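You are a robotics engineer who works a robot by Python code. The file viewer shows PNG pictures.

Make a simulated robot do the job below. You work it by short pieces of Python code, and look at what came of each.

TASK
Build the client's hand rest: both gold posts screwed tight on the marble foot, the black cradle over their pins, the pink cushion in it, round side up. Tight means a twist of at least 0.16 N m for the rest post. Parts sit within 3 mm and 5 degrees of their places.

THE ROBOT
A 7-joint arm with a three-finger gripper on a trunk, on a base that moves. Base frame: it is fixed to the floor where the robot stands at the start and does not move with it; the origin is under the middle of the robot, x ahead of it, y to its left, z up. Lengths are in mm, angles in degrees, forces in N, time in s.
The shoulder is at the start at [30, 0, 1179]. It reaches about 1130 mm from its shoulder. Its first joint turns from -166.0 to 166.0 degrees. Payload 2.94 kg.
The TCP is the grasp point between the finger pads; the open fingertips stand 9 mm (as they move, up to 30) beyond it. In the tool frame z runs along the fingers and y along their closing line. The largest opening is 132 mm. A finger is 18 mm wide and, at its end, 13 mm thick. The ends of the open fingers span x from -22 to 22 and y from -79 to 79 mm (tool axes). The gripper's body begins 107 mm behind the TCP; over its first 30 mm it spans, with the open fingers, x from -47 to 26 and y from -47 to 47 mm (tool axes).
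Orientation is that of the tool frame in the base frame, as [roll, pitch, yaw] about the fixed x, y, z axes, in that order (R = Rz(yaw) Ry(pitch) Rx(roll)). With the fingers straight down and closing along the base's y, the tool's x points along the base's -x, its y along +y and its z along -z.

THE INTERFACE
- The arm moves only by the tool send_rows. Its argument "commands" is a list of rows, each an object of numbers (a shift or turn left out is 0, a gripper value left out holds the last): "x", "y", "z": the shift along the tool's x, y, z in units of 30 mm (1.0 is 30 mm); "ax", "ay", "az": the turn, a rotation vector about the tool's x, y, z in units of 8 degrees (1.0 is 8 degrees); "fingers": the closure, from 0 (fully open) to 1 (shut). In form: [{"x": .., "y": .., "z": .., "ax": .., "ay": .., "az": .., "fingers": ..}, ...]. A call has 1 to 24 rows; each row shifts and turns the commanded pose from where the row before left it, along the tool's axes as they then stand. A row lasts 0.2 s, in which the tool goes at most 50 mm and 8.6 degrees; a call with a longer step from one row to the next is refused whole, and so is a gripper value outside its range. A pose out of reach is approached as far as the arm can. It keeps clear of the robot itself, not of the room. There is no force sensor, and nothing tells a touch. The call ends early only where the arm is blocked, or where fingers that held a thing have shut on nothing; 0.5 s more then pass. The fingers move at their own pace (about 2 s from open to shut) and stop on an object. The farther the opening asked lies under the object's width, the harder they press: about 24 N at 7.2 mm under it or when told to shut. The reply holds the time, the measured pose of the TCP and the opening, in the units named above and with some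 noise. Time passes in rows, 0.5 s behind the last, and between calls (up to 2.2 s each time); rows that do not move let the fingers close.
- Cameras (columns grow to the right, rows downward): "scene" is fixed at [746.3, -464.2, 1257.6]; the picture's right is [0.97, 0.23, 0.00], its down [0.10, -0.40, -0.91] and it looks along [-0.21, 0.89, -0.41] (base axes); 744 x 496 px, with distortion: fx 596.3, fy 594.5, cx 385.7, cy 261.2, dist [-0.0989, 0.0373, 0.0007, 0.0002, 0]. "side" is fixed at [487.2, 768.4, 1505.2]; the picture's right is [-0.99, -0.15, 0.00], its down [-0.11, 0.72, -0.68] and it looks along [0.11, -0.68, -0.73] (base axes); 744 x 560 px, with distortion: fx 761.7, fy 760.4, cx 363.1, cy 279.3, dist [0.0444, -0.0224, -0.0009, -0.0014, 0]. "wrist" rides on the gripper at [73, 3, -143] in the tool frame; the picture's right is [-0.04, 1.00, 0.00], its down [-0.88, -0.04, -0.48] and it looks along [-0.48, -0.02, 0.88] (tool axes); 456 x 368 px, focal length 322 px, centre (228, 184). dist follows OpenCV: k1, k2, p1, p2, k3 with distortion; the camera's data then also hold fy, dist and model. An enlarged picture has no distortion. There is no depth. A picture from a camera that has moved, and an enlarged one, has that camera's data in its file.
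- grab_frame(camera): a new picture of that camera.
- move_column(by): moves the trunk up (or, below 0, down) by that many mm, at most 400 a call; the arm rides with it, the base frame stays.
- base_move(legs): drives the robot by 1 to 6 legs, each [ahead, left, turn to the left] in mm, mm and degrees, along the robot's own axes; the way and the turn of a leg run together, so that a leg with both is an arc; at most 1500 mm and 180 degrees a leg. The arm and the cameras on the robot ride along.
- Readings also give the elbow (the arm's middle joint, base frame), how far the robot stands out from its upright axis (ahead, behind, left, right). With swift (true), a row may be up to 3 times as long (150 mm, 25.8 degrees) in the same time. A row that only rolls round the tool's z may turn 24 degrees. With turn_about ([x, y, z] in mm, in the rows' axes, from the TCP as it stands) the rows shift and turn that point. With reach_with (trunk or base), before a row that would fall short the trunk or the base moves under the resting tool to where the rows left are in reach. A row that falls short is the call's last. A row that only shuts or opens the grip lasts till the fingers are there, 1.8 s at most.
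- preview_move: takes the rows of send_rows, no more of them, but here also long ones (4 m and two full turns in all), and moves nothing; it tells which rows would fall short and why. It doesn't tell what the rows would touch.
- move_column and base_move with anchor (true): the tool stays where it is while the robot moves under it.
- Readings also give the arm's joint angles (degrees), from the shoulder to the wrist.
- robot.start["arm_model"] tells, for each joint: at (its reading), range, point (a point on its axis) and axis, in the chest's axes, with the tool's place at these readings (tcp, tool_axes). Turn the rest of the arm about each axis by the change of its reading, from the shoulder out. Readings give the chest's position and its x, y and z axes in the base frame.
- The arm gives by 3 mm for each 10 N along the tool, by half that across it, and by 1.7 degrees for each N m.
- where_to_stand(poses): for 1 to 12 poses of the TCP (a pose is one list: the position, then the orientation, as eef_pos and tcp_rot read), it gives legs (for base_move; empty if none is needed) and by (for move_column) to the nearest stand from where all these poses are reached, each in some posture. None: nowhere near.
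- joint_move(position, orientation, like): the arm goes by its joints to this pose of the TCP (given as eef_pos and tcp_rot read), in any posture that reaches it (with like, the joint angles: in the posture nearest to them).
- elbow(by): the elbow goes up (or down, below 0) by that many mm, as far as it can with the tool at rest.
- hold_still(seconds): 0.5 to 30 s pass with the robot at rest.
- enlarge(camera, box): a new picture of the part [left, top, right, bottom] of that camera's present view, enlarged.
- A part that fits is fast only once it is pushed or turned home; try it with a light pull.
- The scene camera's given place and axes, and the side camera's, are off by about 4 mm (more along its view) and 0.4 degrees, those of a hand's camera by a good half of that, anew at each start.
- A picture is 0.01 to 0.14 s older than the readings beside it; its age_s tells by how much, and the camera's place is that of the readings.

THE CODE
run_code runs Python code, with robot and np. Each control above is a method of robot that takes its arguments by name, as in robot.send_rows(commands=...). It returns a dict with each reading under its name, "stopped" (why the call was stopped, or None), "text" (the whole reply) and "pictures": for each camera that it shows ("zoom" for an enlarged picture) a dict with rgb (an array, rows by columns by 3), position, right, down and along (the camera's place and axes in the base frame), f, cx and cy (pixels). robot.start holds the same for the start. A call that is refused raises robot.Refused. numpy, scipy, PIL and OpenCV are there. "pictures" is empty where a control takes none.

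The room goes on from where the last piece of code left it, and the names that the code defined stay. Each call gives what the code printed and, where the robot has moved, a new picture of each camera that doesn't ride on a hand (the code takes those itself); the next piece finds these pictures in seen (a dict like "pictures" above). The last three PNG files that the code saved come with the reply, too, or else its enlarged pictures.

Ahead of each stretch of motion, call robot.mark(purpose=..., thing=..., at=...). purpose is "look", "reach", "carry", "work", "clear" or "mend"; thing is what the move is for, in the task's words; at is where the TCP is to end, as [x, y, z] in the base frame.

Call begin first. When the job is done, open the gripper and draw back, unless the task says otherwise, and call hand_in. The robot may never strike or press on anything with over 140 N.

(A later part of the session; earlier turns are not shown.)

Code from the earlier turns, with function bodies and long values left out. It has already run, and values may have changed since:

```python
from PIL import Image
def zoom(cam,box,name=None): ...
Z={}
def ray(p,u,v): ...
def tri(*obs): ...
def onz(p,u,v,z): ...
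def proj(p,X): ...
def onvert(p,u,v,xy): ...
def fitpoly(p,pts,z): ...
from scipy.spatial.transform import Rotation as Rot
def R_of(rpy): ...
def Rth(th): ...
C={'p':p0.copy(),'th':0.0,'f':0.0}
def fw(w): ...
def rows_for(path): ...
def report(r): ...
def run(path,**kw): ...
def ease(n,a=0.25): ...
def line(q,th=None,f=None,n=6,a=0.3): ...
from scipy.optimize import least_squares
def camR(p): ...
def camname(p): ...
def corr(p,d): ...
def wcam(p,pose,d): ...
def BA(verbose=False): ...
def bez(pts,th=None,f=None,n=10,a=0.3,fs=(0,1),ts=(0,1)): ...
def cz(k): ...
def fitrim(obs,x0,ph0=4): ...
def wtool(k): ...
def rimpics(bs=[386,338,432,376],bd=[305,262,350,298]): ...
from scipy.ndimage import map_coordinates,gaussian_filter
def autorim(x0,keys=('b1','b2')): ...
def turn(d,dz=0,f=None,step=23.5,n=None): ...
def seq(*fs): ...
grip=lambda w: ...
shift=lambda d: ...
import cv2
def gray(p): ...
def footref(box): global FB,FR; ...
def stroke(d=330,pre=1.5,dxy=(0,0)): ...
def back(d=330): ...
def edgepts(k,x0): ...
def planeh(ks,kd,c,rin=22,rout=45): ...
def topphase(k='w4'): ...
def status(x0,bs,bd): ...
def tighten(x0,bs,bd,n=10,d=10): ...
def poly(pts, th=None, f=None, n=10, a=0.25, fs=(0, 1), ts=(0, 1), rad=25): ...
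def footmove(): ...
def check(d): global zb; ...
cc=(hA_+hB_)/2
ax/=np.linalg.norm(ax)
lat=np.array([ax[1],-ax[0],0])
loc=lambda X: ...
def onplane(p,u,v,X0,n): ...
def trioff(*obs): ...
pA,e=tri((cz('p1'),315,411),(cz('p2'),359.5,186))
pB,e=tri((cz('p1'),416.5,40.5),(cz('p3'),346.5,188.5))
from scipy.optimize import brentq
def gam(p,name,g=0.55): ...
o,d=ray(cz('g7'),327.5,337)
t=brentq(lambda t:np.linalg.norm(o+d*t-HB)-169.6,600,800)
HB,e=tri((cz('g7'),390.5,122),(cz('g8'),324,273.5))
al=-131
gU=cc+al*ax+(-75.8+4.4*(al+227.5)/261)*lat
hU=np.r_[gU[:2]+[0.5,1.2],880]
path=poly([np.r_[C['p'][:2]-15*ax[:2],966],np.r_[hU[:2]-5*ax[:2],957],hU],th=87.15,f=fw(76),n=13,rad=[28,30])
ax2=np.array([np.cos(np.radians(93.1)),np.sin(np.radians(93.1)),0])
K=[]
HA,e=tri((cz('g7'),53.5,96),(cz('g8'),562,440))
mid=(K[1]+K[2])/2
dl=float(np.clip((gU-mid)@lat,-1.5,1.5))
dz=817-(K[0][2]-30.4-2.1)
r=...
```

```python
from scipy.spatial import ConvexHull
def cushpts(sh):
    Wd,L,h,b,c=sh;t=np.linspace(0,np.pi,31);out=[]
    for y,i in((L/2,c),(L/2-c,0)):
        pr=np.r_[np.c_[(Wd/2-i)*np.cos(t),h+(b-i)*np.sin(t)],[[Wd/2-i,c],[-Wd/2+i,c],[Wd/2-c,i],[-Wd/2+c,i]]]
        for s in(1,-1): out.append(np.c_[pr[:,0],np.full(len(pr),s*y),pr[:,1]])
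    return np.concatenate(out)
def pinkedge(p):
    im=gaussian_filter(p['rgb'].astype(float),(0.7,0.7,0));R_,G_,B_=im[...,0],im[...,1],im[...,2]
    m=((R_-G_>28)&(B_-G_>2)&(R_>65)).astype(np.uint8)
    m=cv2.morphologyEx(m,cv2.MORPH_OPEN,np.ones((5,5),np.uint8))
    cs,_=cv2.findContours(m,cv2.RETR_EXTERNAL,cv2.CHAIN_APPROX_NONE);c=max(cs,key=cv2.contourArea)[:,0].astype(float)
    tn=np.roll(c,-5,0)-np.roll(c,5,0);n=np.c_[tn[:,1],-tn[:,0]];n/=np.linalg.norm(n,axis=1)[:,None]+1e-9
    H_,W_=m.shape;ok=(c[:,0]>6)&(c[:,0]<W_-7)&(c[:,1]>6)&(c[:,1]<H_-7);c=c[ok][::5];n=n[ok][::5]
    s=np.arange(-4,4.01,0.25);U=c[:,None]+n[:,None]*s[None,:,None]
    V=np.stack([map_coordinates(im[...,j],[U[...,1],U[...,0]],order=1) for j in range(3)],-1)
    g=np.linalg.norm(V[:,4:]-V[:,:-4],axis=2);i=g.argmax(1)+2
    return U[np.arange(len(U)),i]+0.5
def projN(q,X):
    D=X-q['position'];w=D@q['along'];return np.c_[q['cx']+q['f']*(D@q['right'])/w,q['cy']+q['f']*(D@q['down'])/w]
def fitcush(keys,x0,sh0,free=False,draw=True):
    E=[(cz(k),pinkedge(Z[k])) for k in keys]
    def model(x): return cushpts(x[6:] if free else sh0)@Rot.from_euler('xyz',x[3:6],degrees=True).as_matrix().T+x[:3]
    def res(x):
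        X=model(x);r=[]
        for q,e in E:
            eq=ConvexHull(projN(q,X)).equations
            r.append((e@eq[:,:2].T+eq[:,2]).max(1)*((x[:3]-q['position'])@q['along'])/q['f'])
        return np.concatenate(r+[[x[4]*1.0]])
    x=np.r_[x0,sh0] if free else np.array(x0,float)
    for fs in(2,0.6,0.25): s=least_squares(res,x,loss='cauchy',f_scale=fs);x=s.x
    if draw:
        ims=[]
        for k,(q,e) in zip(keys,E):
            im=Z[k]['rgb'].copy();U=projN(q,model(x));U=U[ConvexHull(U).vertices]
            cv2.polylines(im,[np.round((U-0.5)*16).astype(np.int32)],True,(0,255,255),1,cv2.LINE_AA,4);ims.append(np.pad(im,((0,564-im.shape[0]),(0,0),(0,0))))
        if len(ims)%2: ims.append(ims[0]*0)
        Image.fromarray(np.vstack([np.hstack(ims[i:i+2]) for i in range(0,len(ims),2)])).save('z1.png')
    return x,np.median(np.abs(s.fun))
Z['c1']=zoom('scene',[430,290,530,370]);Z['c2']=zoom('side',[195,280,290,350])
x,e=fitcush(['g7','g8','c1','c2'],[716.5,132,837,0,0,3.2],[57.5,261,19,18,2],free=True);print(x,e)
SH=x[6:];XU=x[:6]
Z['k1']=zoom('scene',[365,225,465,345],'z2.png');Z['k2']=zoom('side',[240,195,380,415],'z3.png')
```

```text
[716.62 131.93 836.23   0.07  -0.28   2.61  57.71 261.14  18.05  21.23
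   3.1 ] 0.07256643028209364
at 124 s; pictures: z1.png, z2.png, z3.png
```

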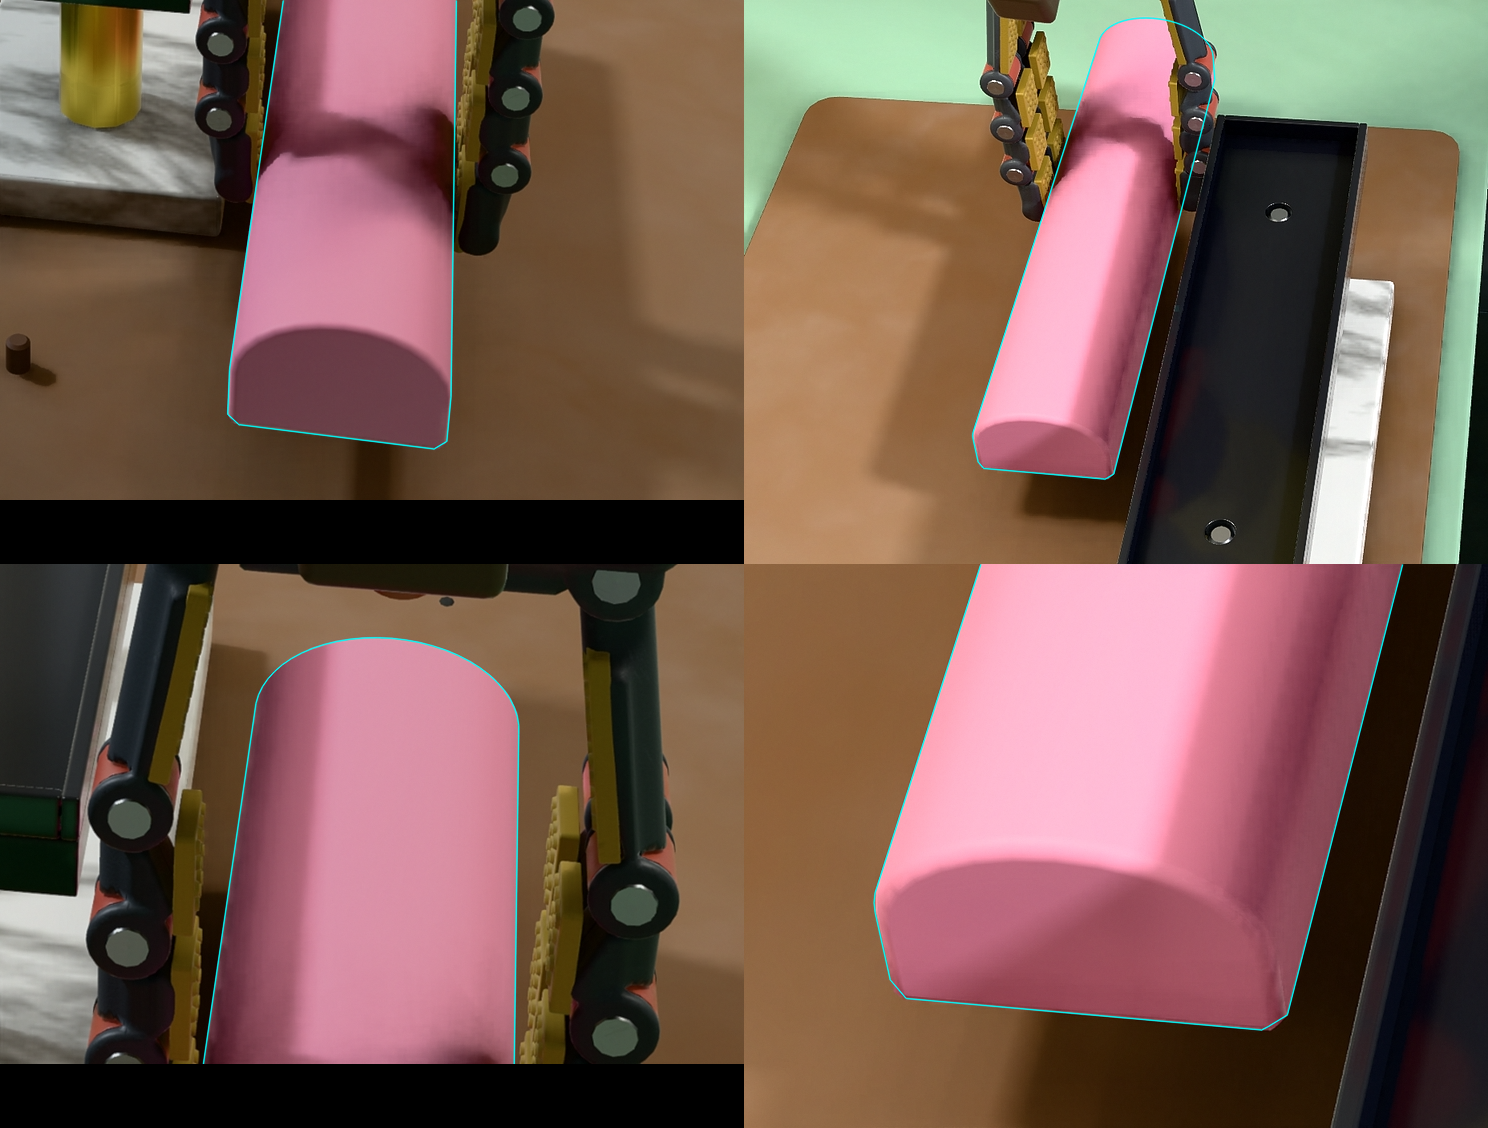

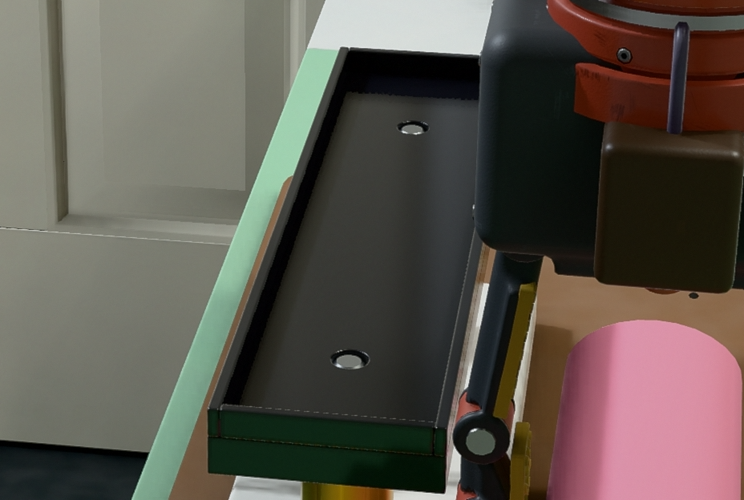

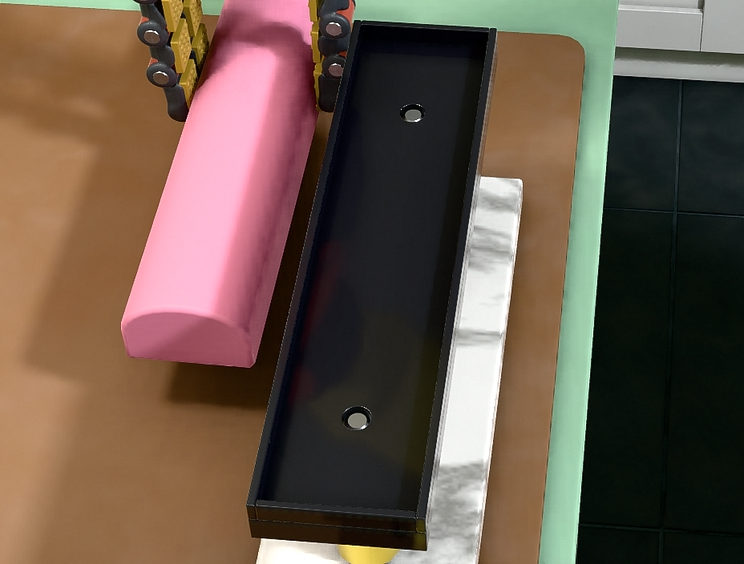

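```python
HA=tri((cz('k1'),350,359),(cz('k2'),412.5,112.5))[0];HB=tri((cz('k1'),412.5,127),(cz('k2'),356,418))[0];print(HA,HB)
c1=tri((cz('k1'),208,409),(cz('k2'),497,28))[0];c2=tri((cz('k1'),446,429),(cz('k2'),355,20))[0];c3=tri((cz('k1'),341,47),(cz('k2'),425,517))[0];c4=onz(cz('k2'),247,505,c3[2]);print(c1,c2,c3,c4,(c1+c2+c3+c4)/4)
KC=((HA+HB)/2+(c1+c2+c3+c4)/4)/2;KY=(np.degrees(np.arctan2(*(HB-HA)[1::-1]))+np.degrees(np.arctan2(*(c3+c4-c1-c2)[1::-1])))/2-90;print(KC,KY)
def aim(XU):
    dy=KY-XU[5];arm=XU[:3]-C['p'];arm[2]=0
    d=KC-XU[:3]-(Rot.from_euler('z',dy,degrees=True).apply(arm)-arm)
    return C['p'][:2]+d[:2],C['th']-dy
xy,th=aim(XU);t0=np.r_[xy,C['p'][2]+81.5];print(t0,th)
path=poly([np.r_[C['p'][:2],972],np.r_[xy,969],t0],th=th,n=12,rad=[28,13],a=0.3,ts=(0.4,1))
for p in path: print(p[0]-C['p']+[0,0,837])
r=run(path)
def cushpics():
    Z['c1']=zoom('scene',[360,265,455,345]);Z['c2']=zoom('side',[245,335,355,415]);Z['c3']=zoom('scene',[370,195,470,290]);Z['c4']=zoom('side',[250,175,385,340])
cushpics()
x,e=fitcush(['c1','c2','c3','c4'],[KC[0],KC[1],918,0,0,KY],SH);print(x,e,aim(x),C)
```

```text
[628.26 159.6  905.17] [617.57 328.94 905.18]
[598.63 108.05 913.86] [663.83 112.36 913.78] [581.96 375.58 914.05] [646.93 380.34 914.05] [622.83 244.08 913.93]
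[622.87 244.17 909.55] 3.5995595795005073
[625.63 211.85 956.13] 86.16429390719783
[  0.     0.   840.96]
[  0.     0.   852.83]
[  0.     0.   872.62]
[  0.     0.   900.32]
[ -4.41   5.31 927.11]
[-21.55  25.97 933.68]
[-39.74  47.89 933.09]
[-57.94  69.81 932.51]
[-75.63  91.12 931.94]
[-88.22 106.29 930.87]
[-92.96 112.01 922.43]
[-93.19 112.29 918.5 ]
t 126.6 stopped None pos [624.8, 210.1, 958.3] cmd [625.63 211.85 956.13] th 86.2 roterr [0.3  0.1  0.14] w 57.7 J [-19.4, 25.8, 25.7, 82.4, 0.1, 46.0, 105.7]
[621.53 244.82 918.84   0.01  -0.22   3.03] 0.12191898563846112 (array([627.3 , 211.25]), np.float64(85.59348884032755)) {'p': array([625.63, 211.85, 956.13]), 'th': np.float64(86.16429390719783), 'f': np.float64(0.6666666666666667)}
at 127 s; pictures: scene, side, z1.png
```

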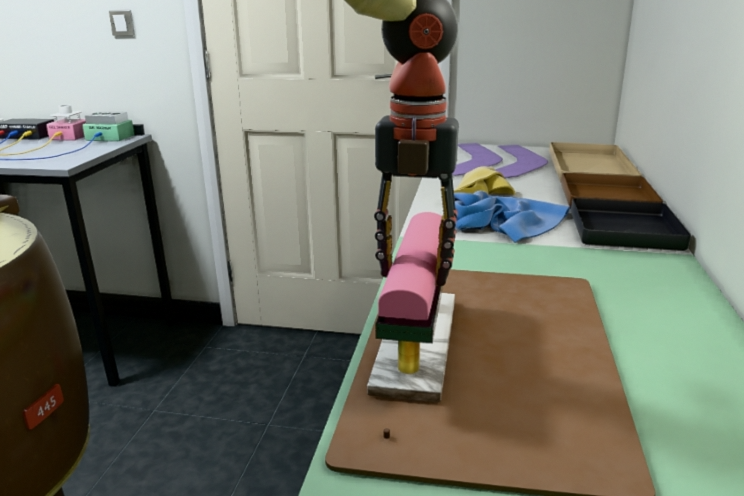

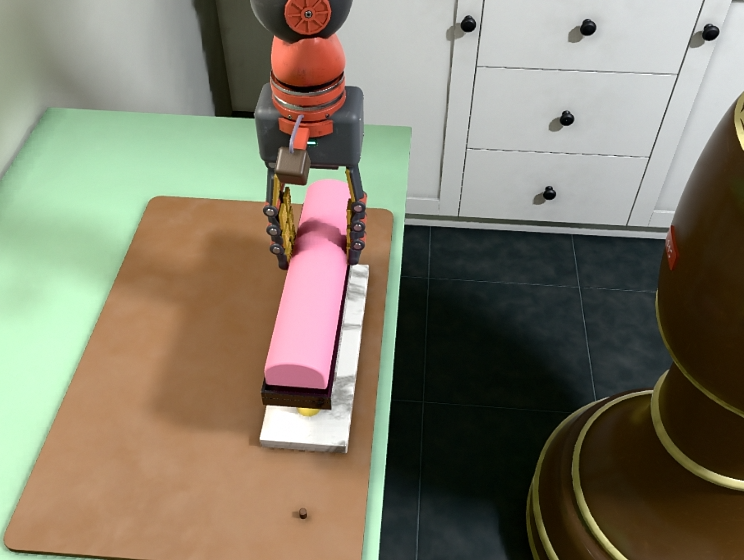

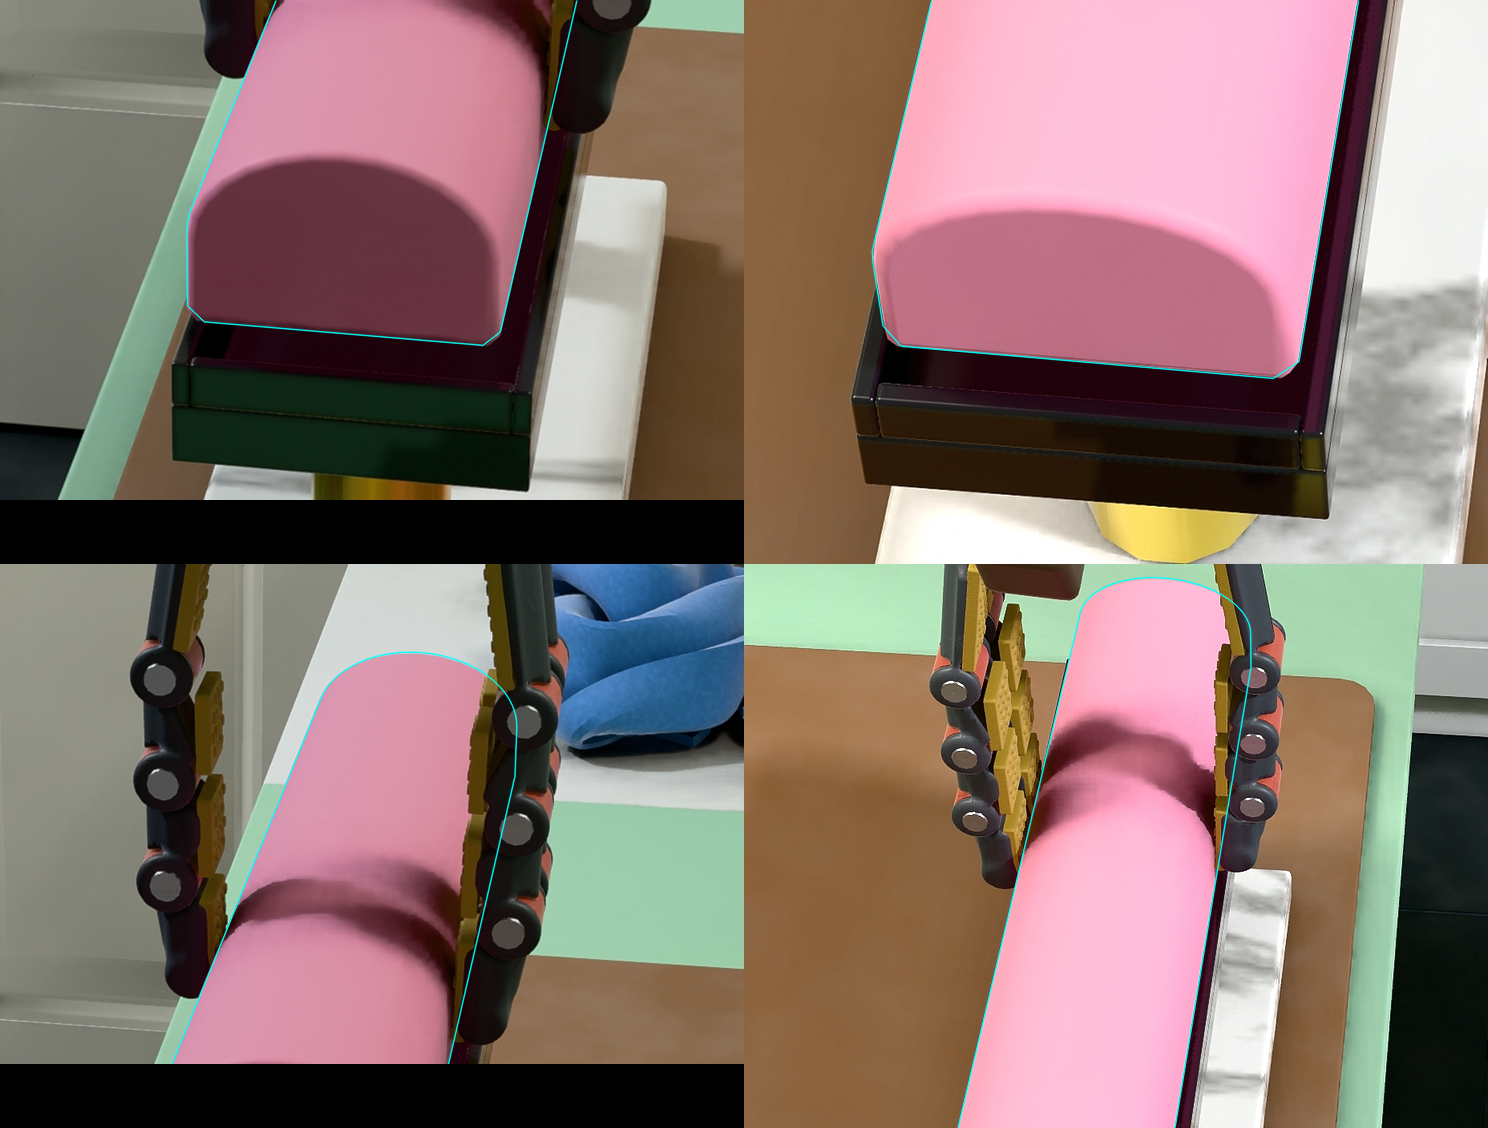

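```python
xy,th=aim(x)
r=run(line(np.r_[C['p'][:2]+0.85*(xy-C['p'][:2]),C['p'][2]-4.3],th=C['th']+0.8*(th-C['th']),n=2))
cushpics()
x,e=fitcush(['c1','c2','c3','c4'],[KC[0],KC[1],915,0,0,KY],SH);print(x,e,aim(x),C)
```

```text
t 127.5 stopped None pos [627.1, 209.9, 954.0] cmd [627.05 211.34 951.83] th 85.7 roterr [-0.   -0.    0.09] w 57.7 J [-19.3, 26.0, 25.9, 82.3, -0.1, 45.3, 105.2]
[623.78 243.82 914.74  -0.17  -0.95   3.56] 0.15032770325623496 (array([626.17, 211.7 ]), np.float64(85.66702685977125)) {'p': array([627.05, 211.34, 951.83]), 'th': np.float64(85.70764985370161), 'f': np.float64(0.6666666666666667)}
at 127 s; pictures: scene, side, z1.png
```

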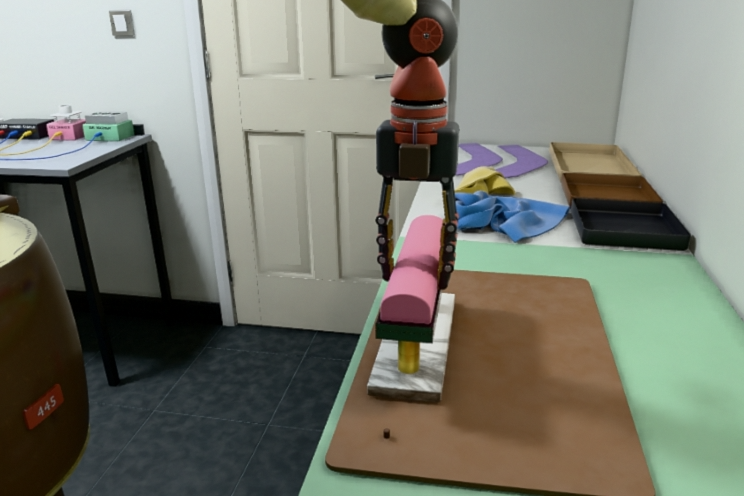

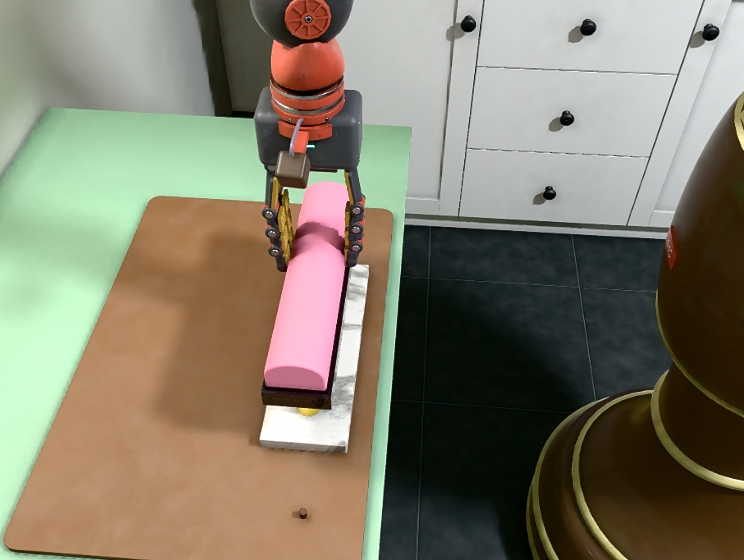

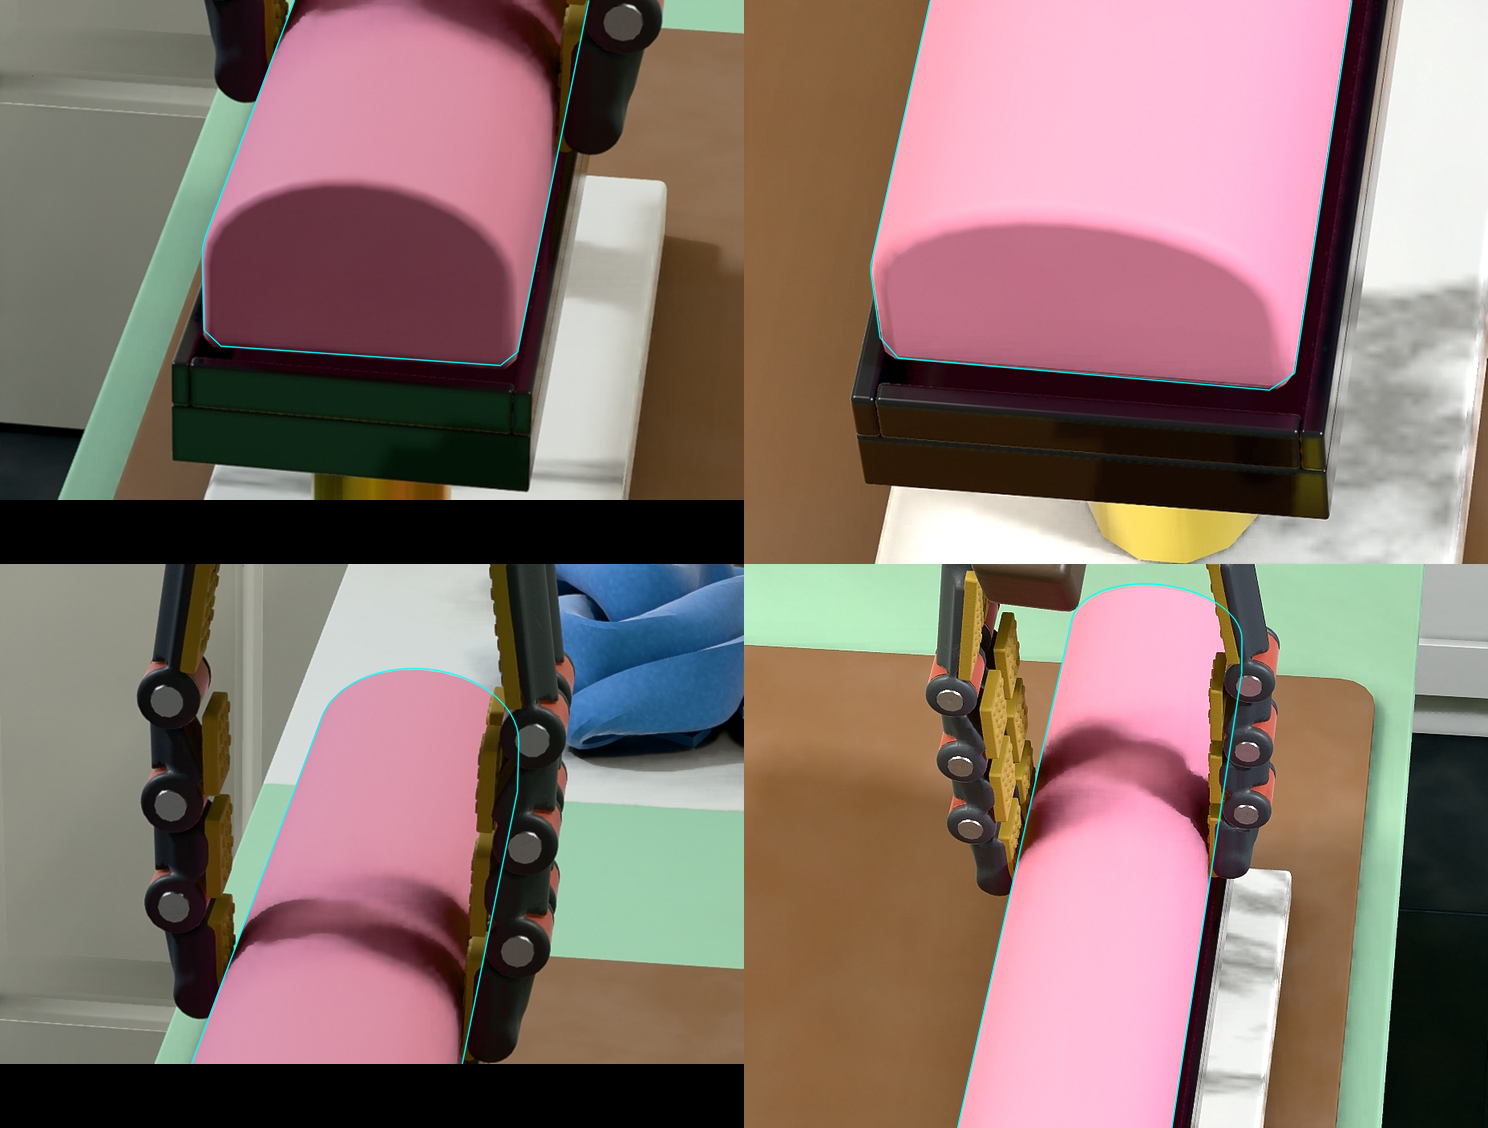

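```python
q0=C['p']+[-0.5,0.2,0]
r=run([(q0+[0,0,-dz],C['th'],C['f']) for dz in (1.5,4.5,8,10.5)])
cushpics()
x,e=fitcush(['c3','c4'],[KC[0],KC[1],905,0,0,KY],SH,draw=False);print(x,e)
ims=[np.pad(Z[k]['rgb'],((0,564-Z[k]['rgb'].shape[0]),(0,0),(0,0))) for k in('c1','c2','c3','c4')]
Image.fromarray(np.vstack([np.hstack(ims[:2]),np.hstack(ims[2:])])).save('z1.png')
```

```text
t 128.4 stopped None pos [625.2, 209.4, 949.3] cmd [626.55 211.54 941.33] th 85.7 roterr [ 0.2  -0.4   0.09] w 57.3 J [-19.4, 27.0, 25.8, 81.6, -0.4, 45.6, 105.6]
[623.11 243.33 908.96  -2.22  -2.25   3.81] 0.26359967574353993
at 128 s; pictures: scene, side, z1.png
```

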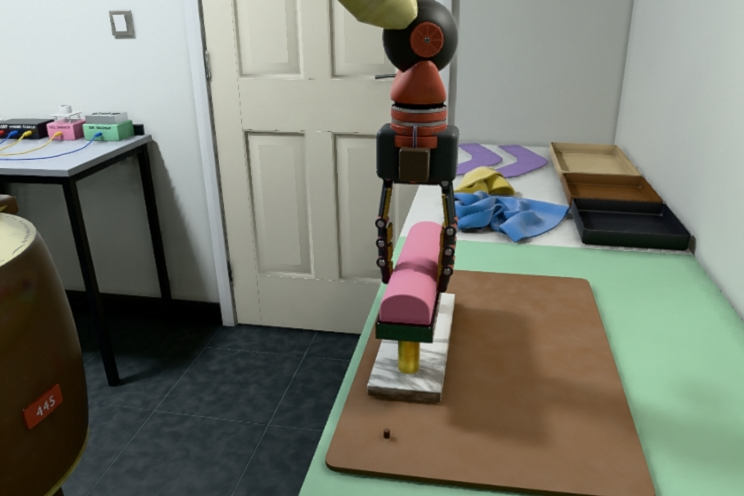

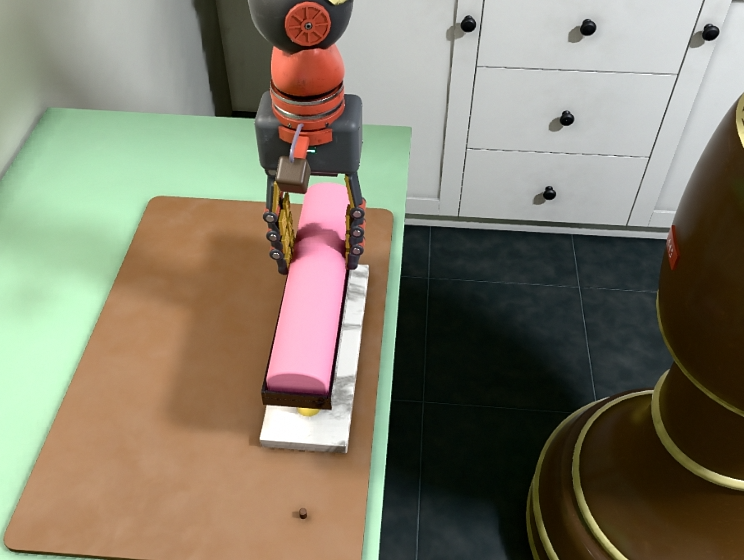

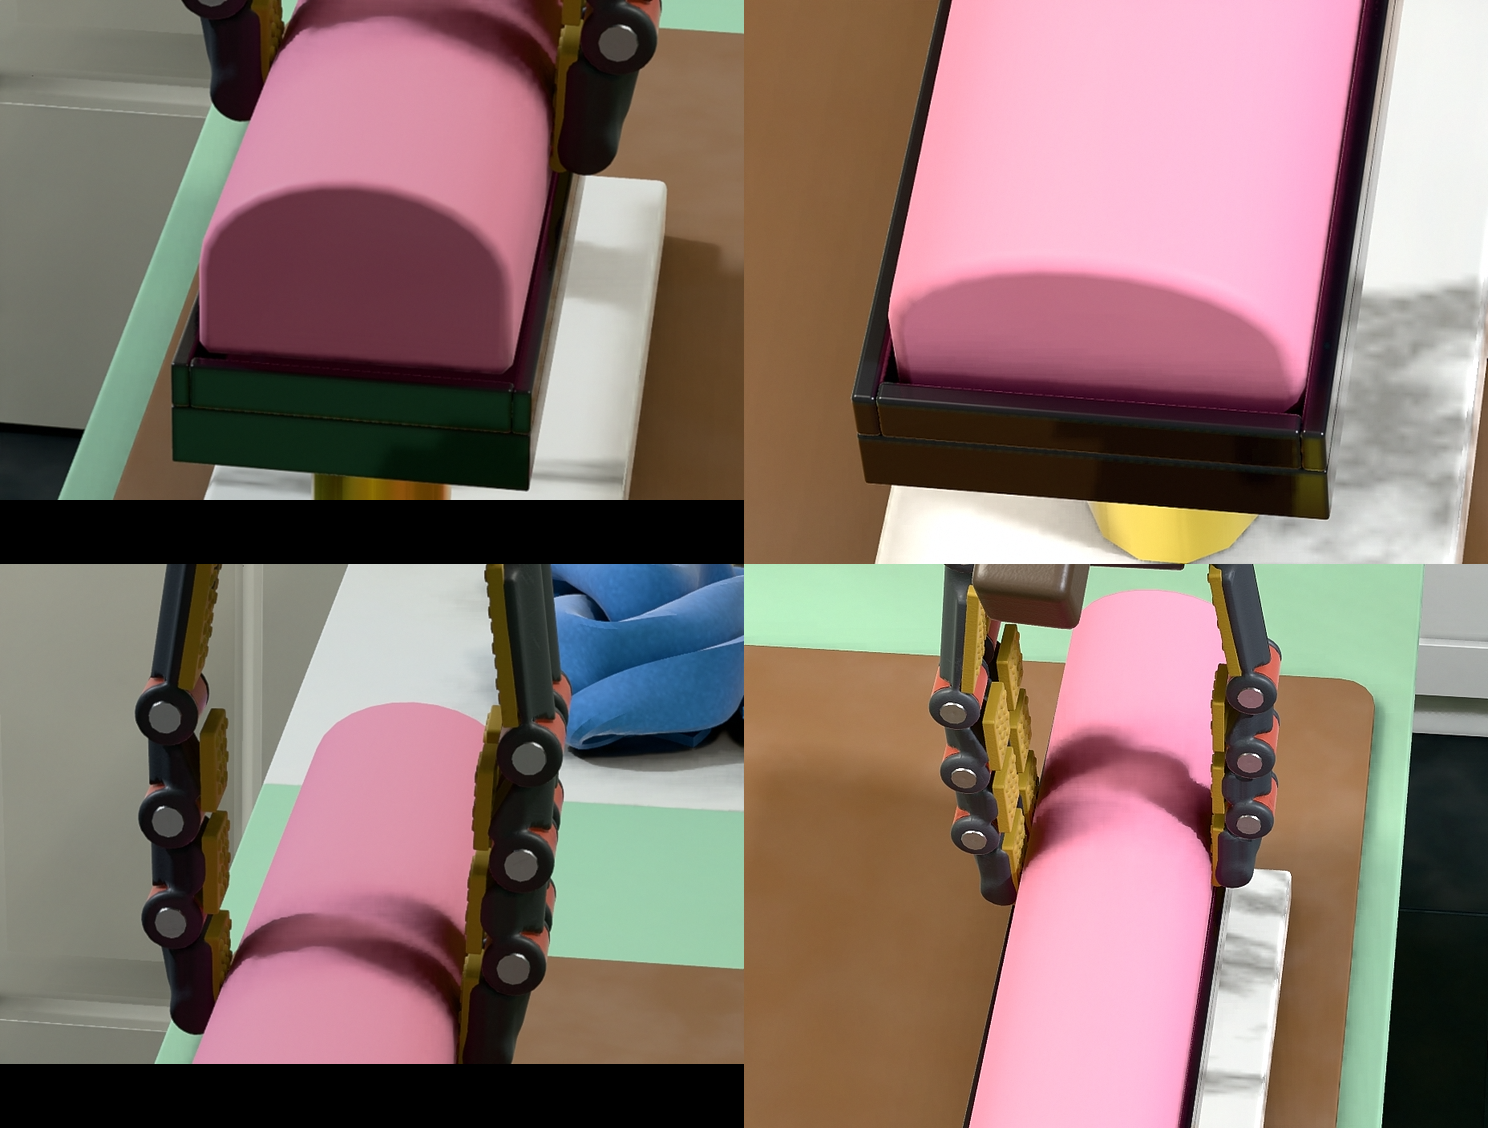

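```python
kax=np.array([-np.sin(np.radians(KY)),np.cos(np.radians(KY)),0]);klat=np.array([kax[1],-kax[0],0])
kl=lambda X:np.array([(X-KC)@klat,(X-KC)@kax,X[2]])
print('inner',[kl(onz(cz(k),u,v,914)) for k,u,v in (('c1',193,357),('c1',514,383),('c2',136,382),('c2',557,414))])
print('outer',[kl(onz(cz(k),u,v,914)) for k,u,v in (('c1',172,364),('c1',531,392),('c2',107,397),('c2',581,433))])
_pe=pinkedge
def fit2(keys,x0):
    x=np.array(x0,float);E0=[(cz(k),_pe(Z[k])) for k in keys];M=cushpts(SH)
    model=lambda x:M@Rot.from_euler('xyz',x[3:6],degrees=True).as_matrix().T+x[:3]
    for fs in(2,0.6,0.25):
        E=[]
        for q,e in E0:
            h=ConvexHull(projN(q,model(x)));j=(e@h.equations[:,:2].T+h.equations[:,2]).argmax(1)
            E.append((q,e[M[h.simplices[j]][:,:,2].max(1)>10]))
        def res(x):
            X=model(x);r=[]
            for q,e in E:
                eq=ConvexHull(projN(q,X)).equations
                r.append((e@eq[:,:2].T+eq[:,2]).max(1)*((x[:3]-q['position'])@q['along'])/q['f'])
            return np.concatenate(r+[np.full(60,x[4]*0.3)])
        s=least_squares(res,x,loss='cauchy',f_scale=fs);x=s.x
    return x,np.median(np.abs(s.fun))
x,e=fit2(['c1','c2','c3','c4'],[623,243.5,909,-2,0,3.7]);print(x,e)
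R_=Rot.from_euler('xyz',x[3:6],degrees=True).as_matrix()
for a in(-1,1):
    for b in(-1,1): print(kl(x[:3]+R_@[a*SH[0]/2,b*SH[1]/2,0]))
Z['n1']=zoom('scene',[370,300,440,345]);gam(Z['n1'],'z1.png',0.7)
Z['w9']=robot.grab_frame(camera='wrist')['pictures']['wrist']
Image.fromarray(Z['w9']['rgb']).resize((912,736),Image.LANCZOS).save('z3.png')
```

```text
inner [array([ -29.55, -131.51,  914.  ]), array([  29.39, -131.14,  914.  ]), array([ 29.39, 131.63, 914.  ]), array([-29.23, 131.62, 914.  ])]
outer [array([ -32.89, -134.62,  914.  ]), array([  32.73, -133.79,  914.  ]), array([ 32.93, 134.45, 914.  ]), array([-32.9 , 134.42, 914.  ])]
[622.57 243.03 908.86  -2.15   0.06   3.7 ] 0.08166744254481423
[ -28.99 -131.65  913.78]
[-29.47 129.3  904.  ]
[  28.72 -131.55  913.72]
[ 28.25 129.4  903.94]
at 128 s; pictures: z1.png, z3.png
```

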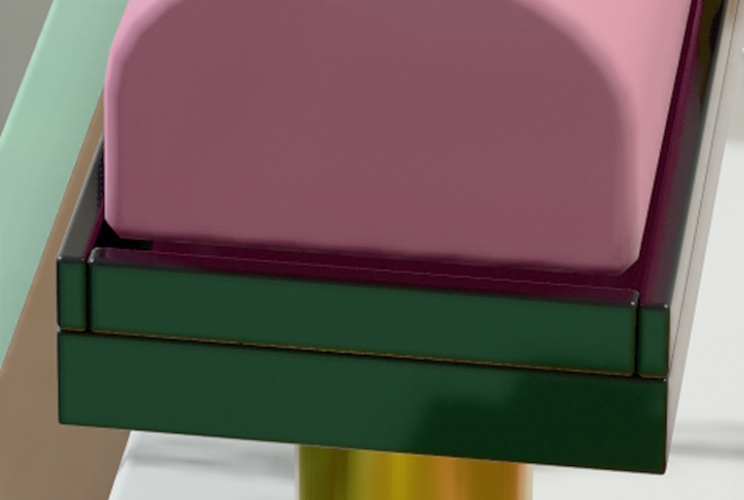

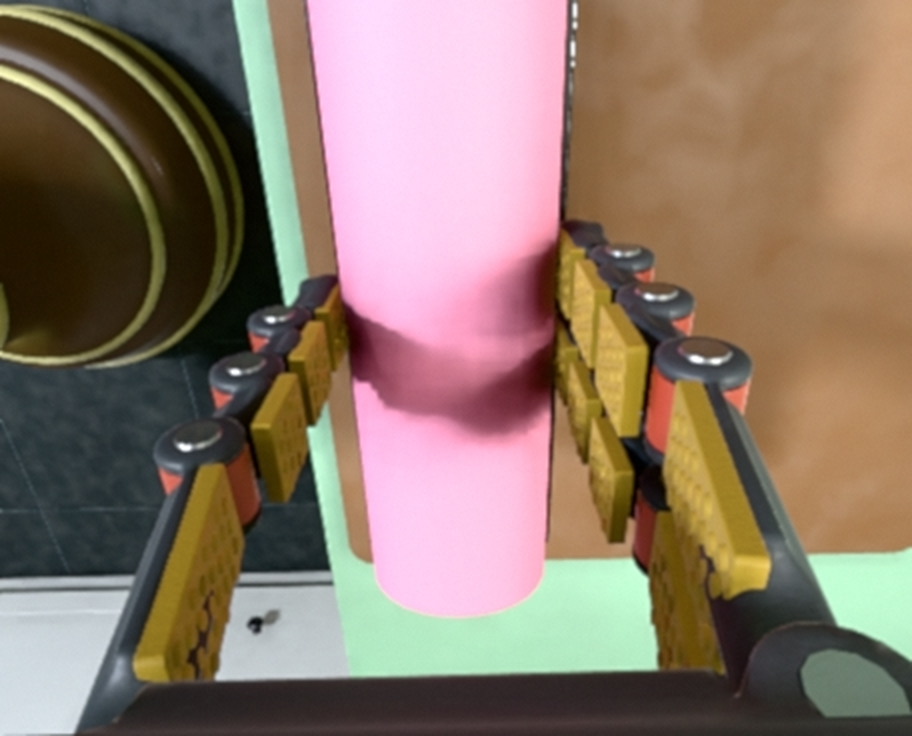

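```python
robot.mark(purpose='mend',thing='pink cushion',at=[626,212,943])
q0=C['p'].copy()
r=run([(q0+[0,0,4],C['th'],C['f']),(q0+[0,0,7]+0.4*kax,C['th'],C['f']),(q0+[0,0,7.3]+1.4*kax,C['th'],C['f'])])
def cushstate(x0):
    cushpics();x,e=fit2(['c1','c2','c3','c4'],x0);print(x,e)
    R_=Rot.from_euler('xyz',x[3:6],degrees=True).as_matrix()
    for b in(-1,1): print(kl(x[:3]+R_@[0,b*SH[1]/2,0]))
    ims=[np.pad(Z[k]['rgb'],((0,564-Z[k]['rgb'].shape[0]),(0,0),(0,0))) for k in('c1','c2','c3','c4')]
    Image.fromarray(np.vstack([np.hstack(ims[:2]),np.hstack(ims[2:])])).save('z1.png')
    return x
x=cushstate([622.6,244.3,911,-1.5,0,3.7])
```

```text
t 129.4 stopped None pos [627.1, 210.6, 948.2] cmd [626.46 212.94 948.63] th 85.7 roterr [-0.1   0.   -0.21] w 57.3 J [-19.4, 26.5, 26.0, 82.0, 0.2, 45.1, 104.7]
[623.09 244.4  909.53  -1.74  -0.     4.11] 0.059773587432404386
[   1.39 -130.29  913.49]
[ -0.93 130.72 905.57]
at 129 s; pictures: scene, side, z1.png
```

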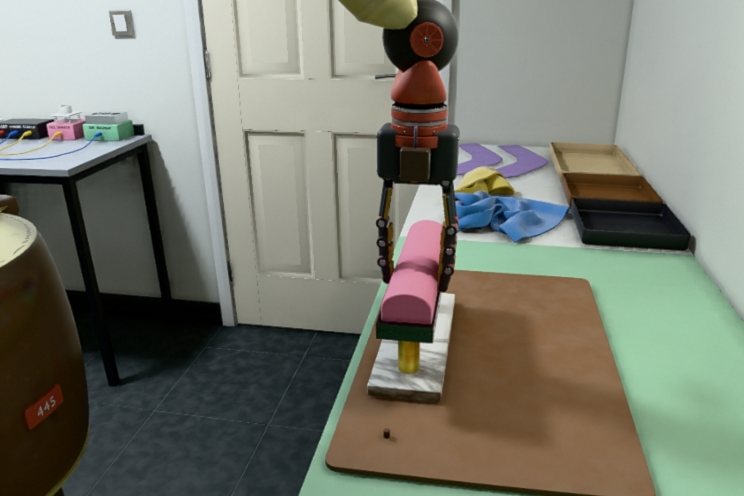

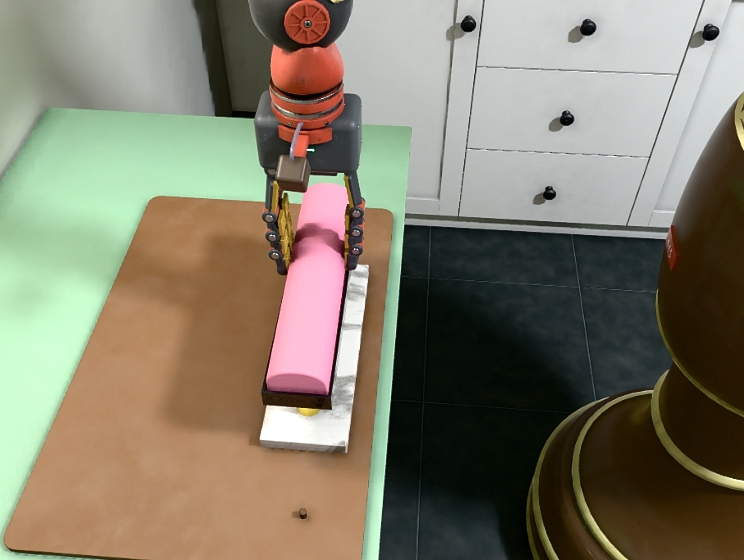

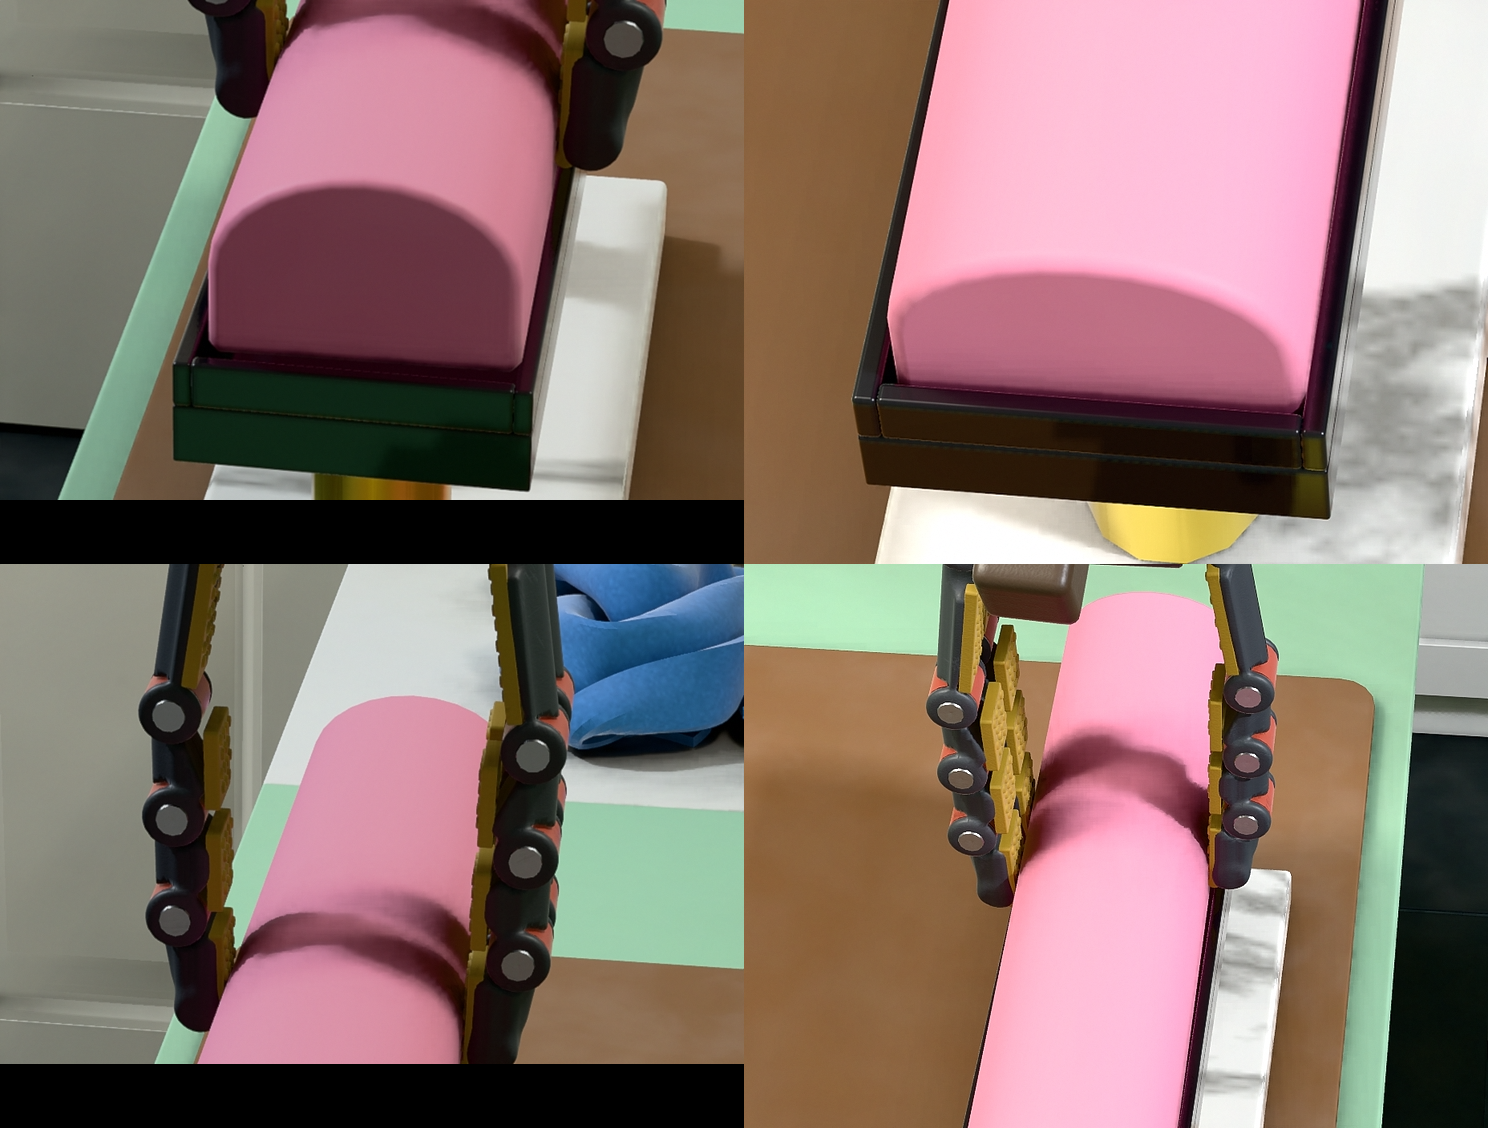

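```python
f=float(C['f'])
rows=[{'y':0.8/30,'az':0.45/8,'fingers':f},{'ay':0.2/8,'fingers':f}]+[{'ay':0.52/8,'z':0.4/30,'fingers':f}]*3
r=robot.send_rows(commands=rows,turn_about=[163.5,0,42]);report(r)
x=cushstate([622.8,244.3,905,0,0,3.6])
```

```text
t 130.7 stopped None pos [625.7, 210.8, 944.8] cmd [626.46 212.94 948.63] th 85.7 roterr [-0.    1.4   0.19] w 57.3 J [-18.8, 26.6, 26.3, 82.2, 2.1, 44.3, 103.2]
[622.37 244.88 906.78  -0.49   0.03   3.73] 0.07312487496805936
[  -0.15 -129.83  907.89]
[ -0.76 131.3  905.67]
at 131 s; pictures: scene, side, z1.png
```

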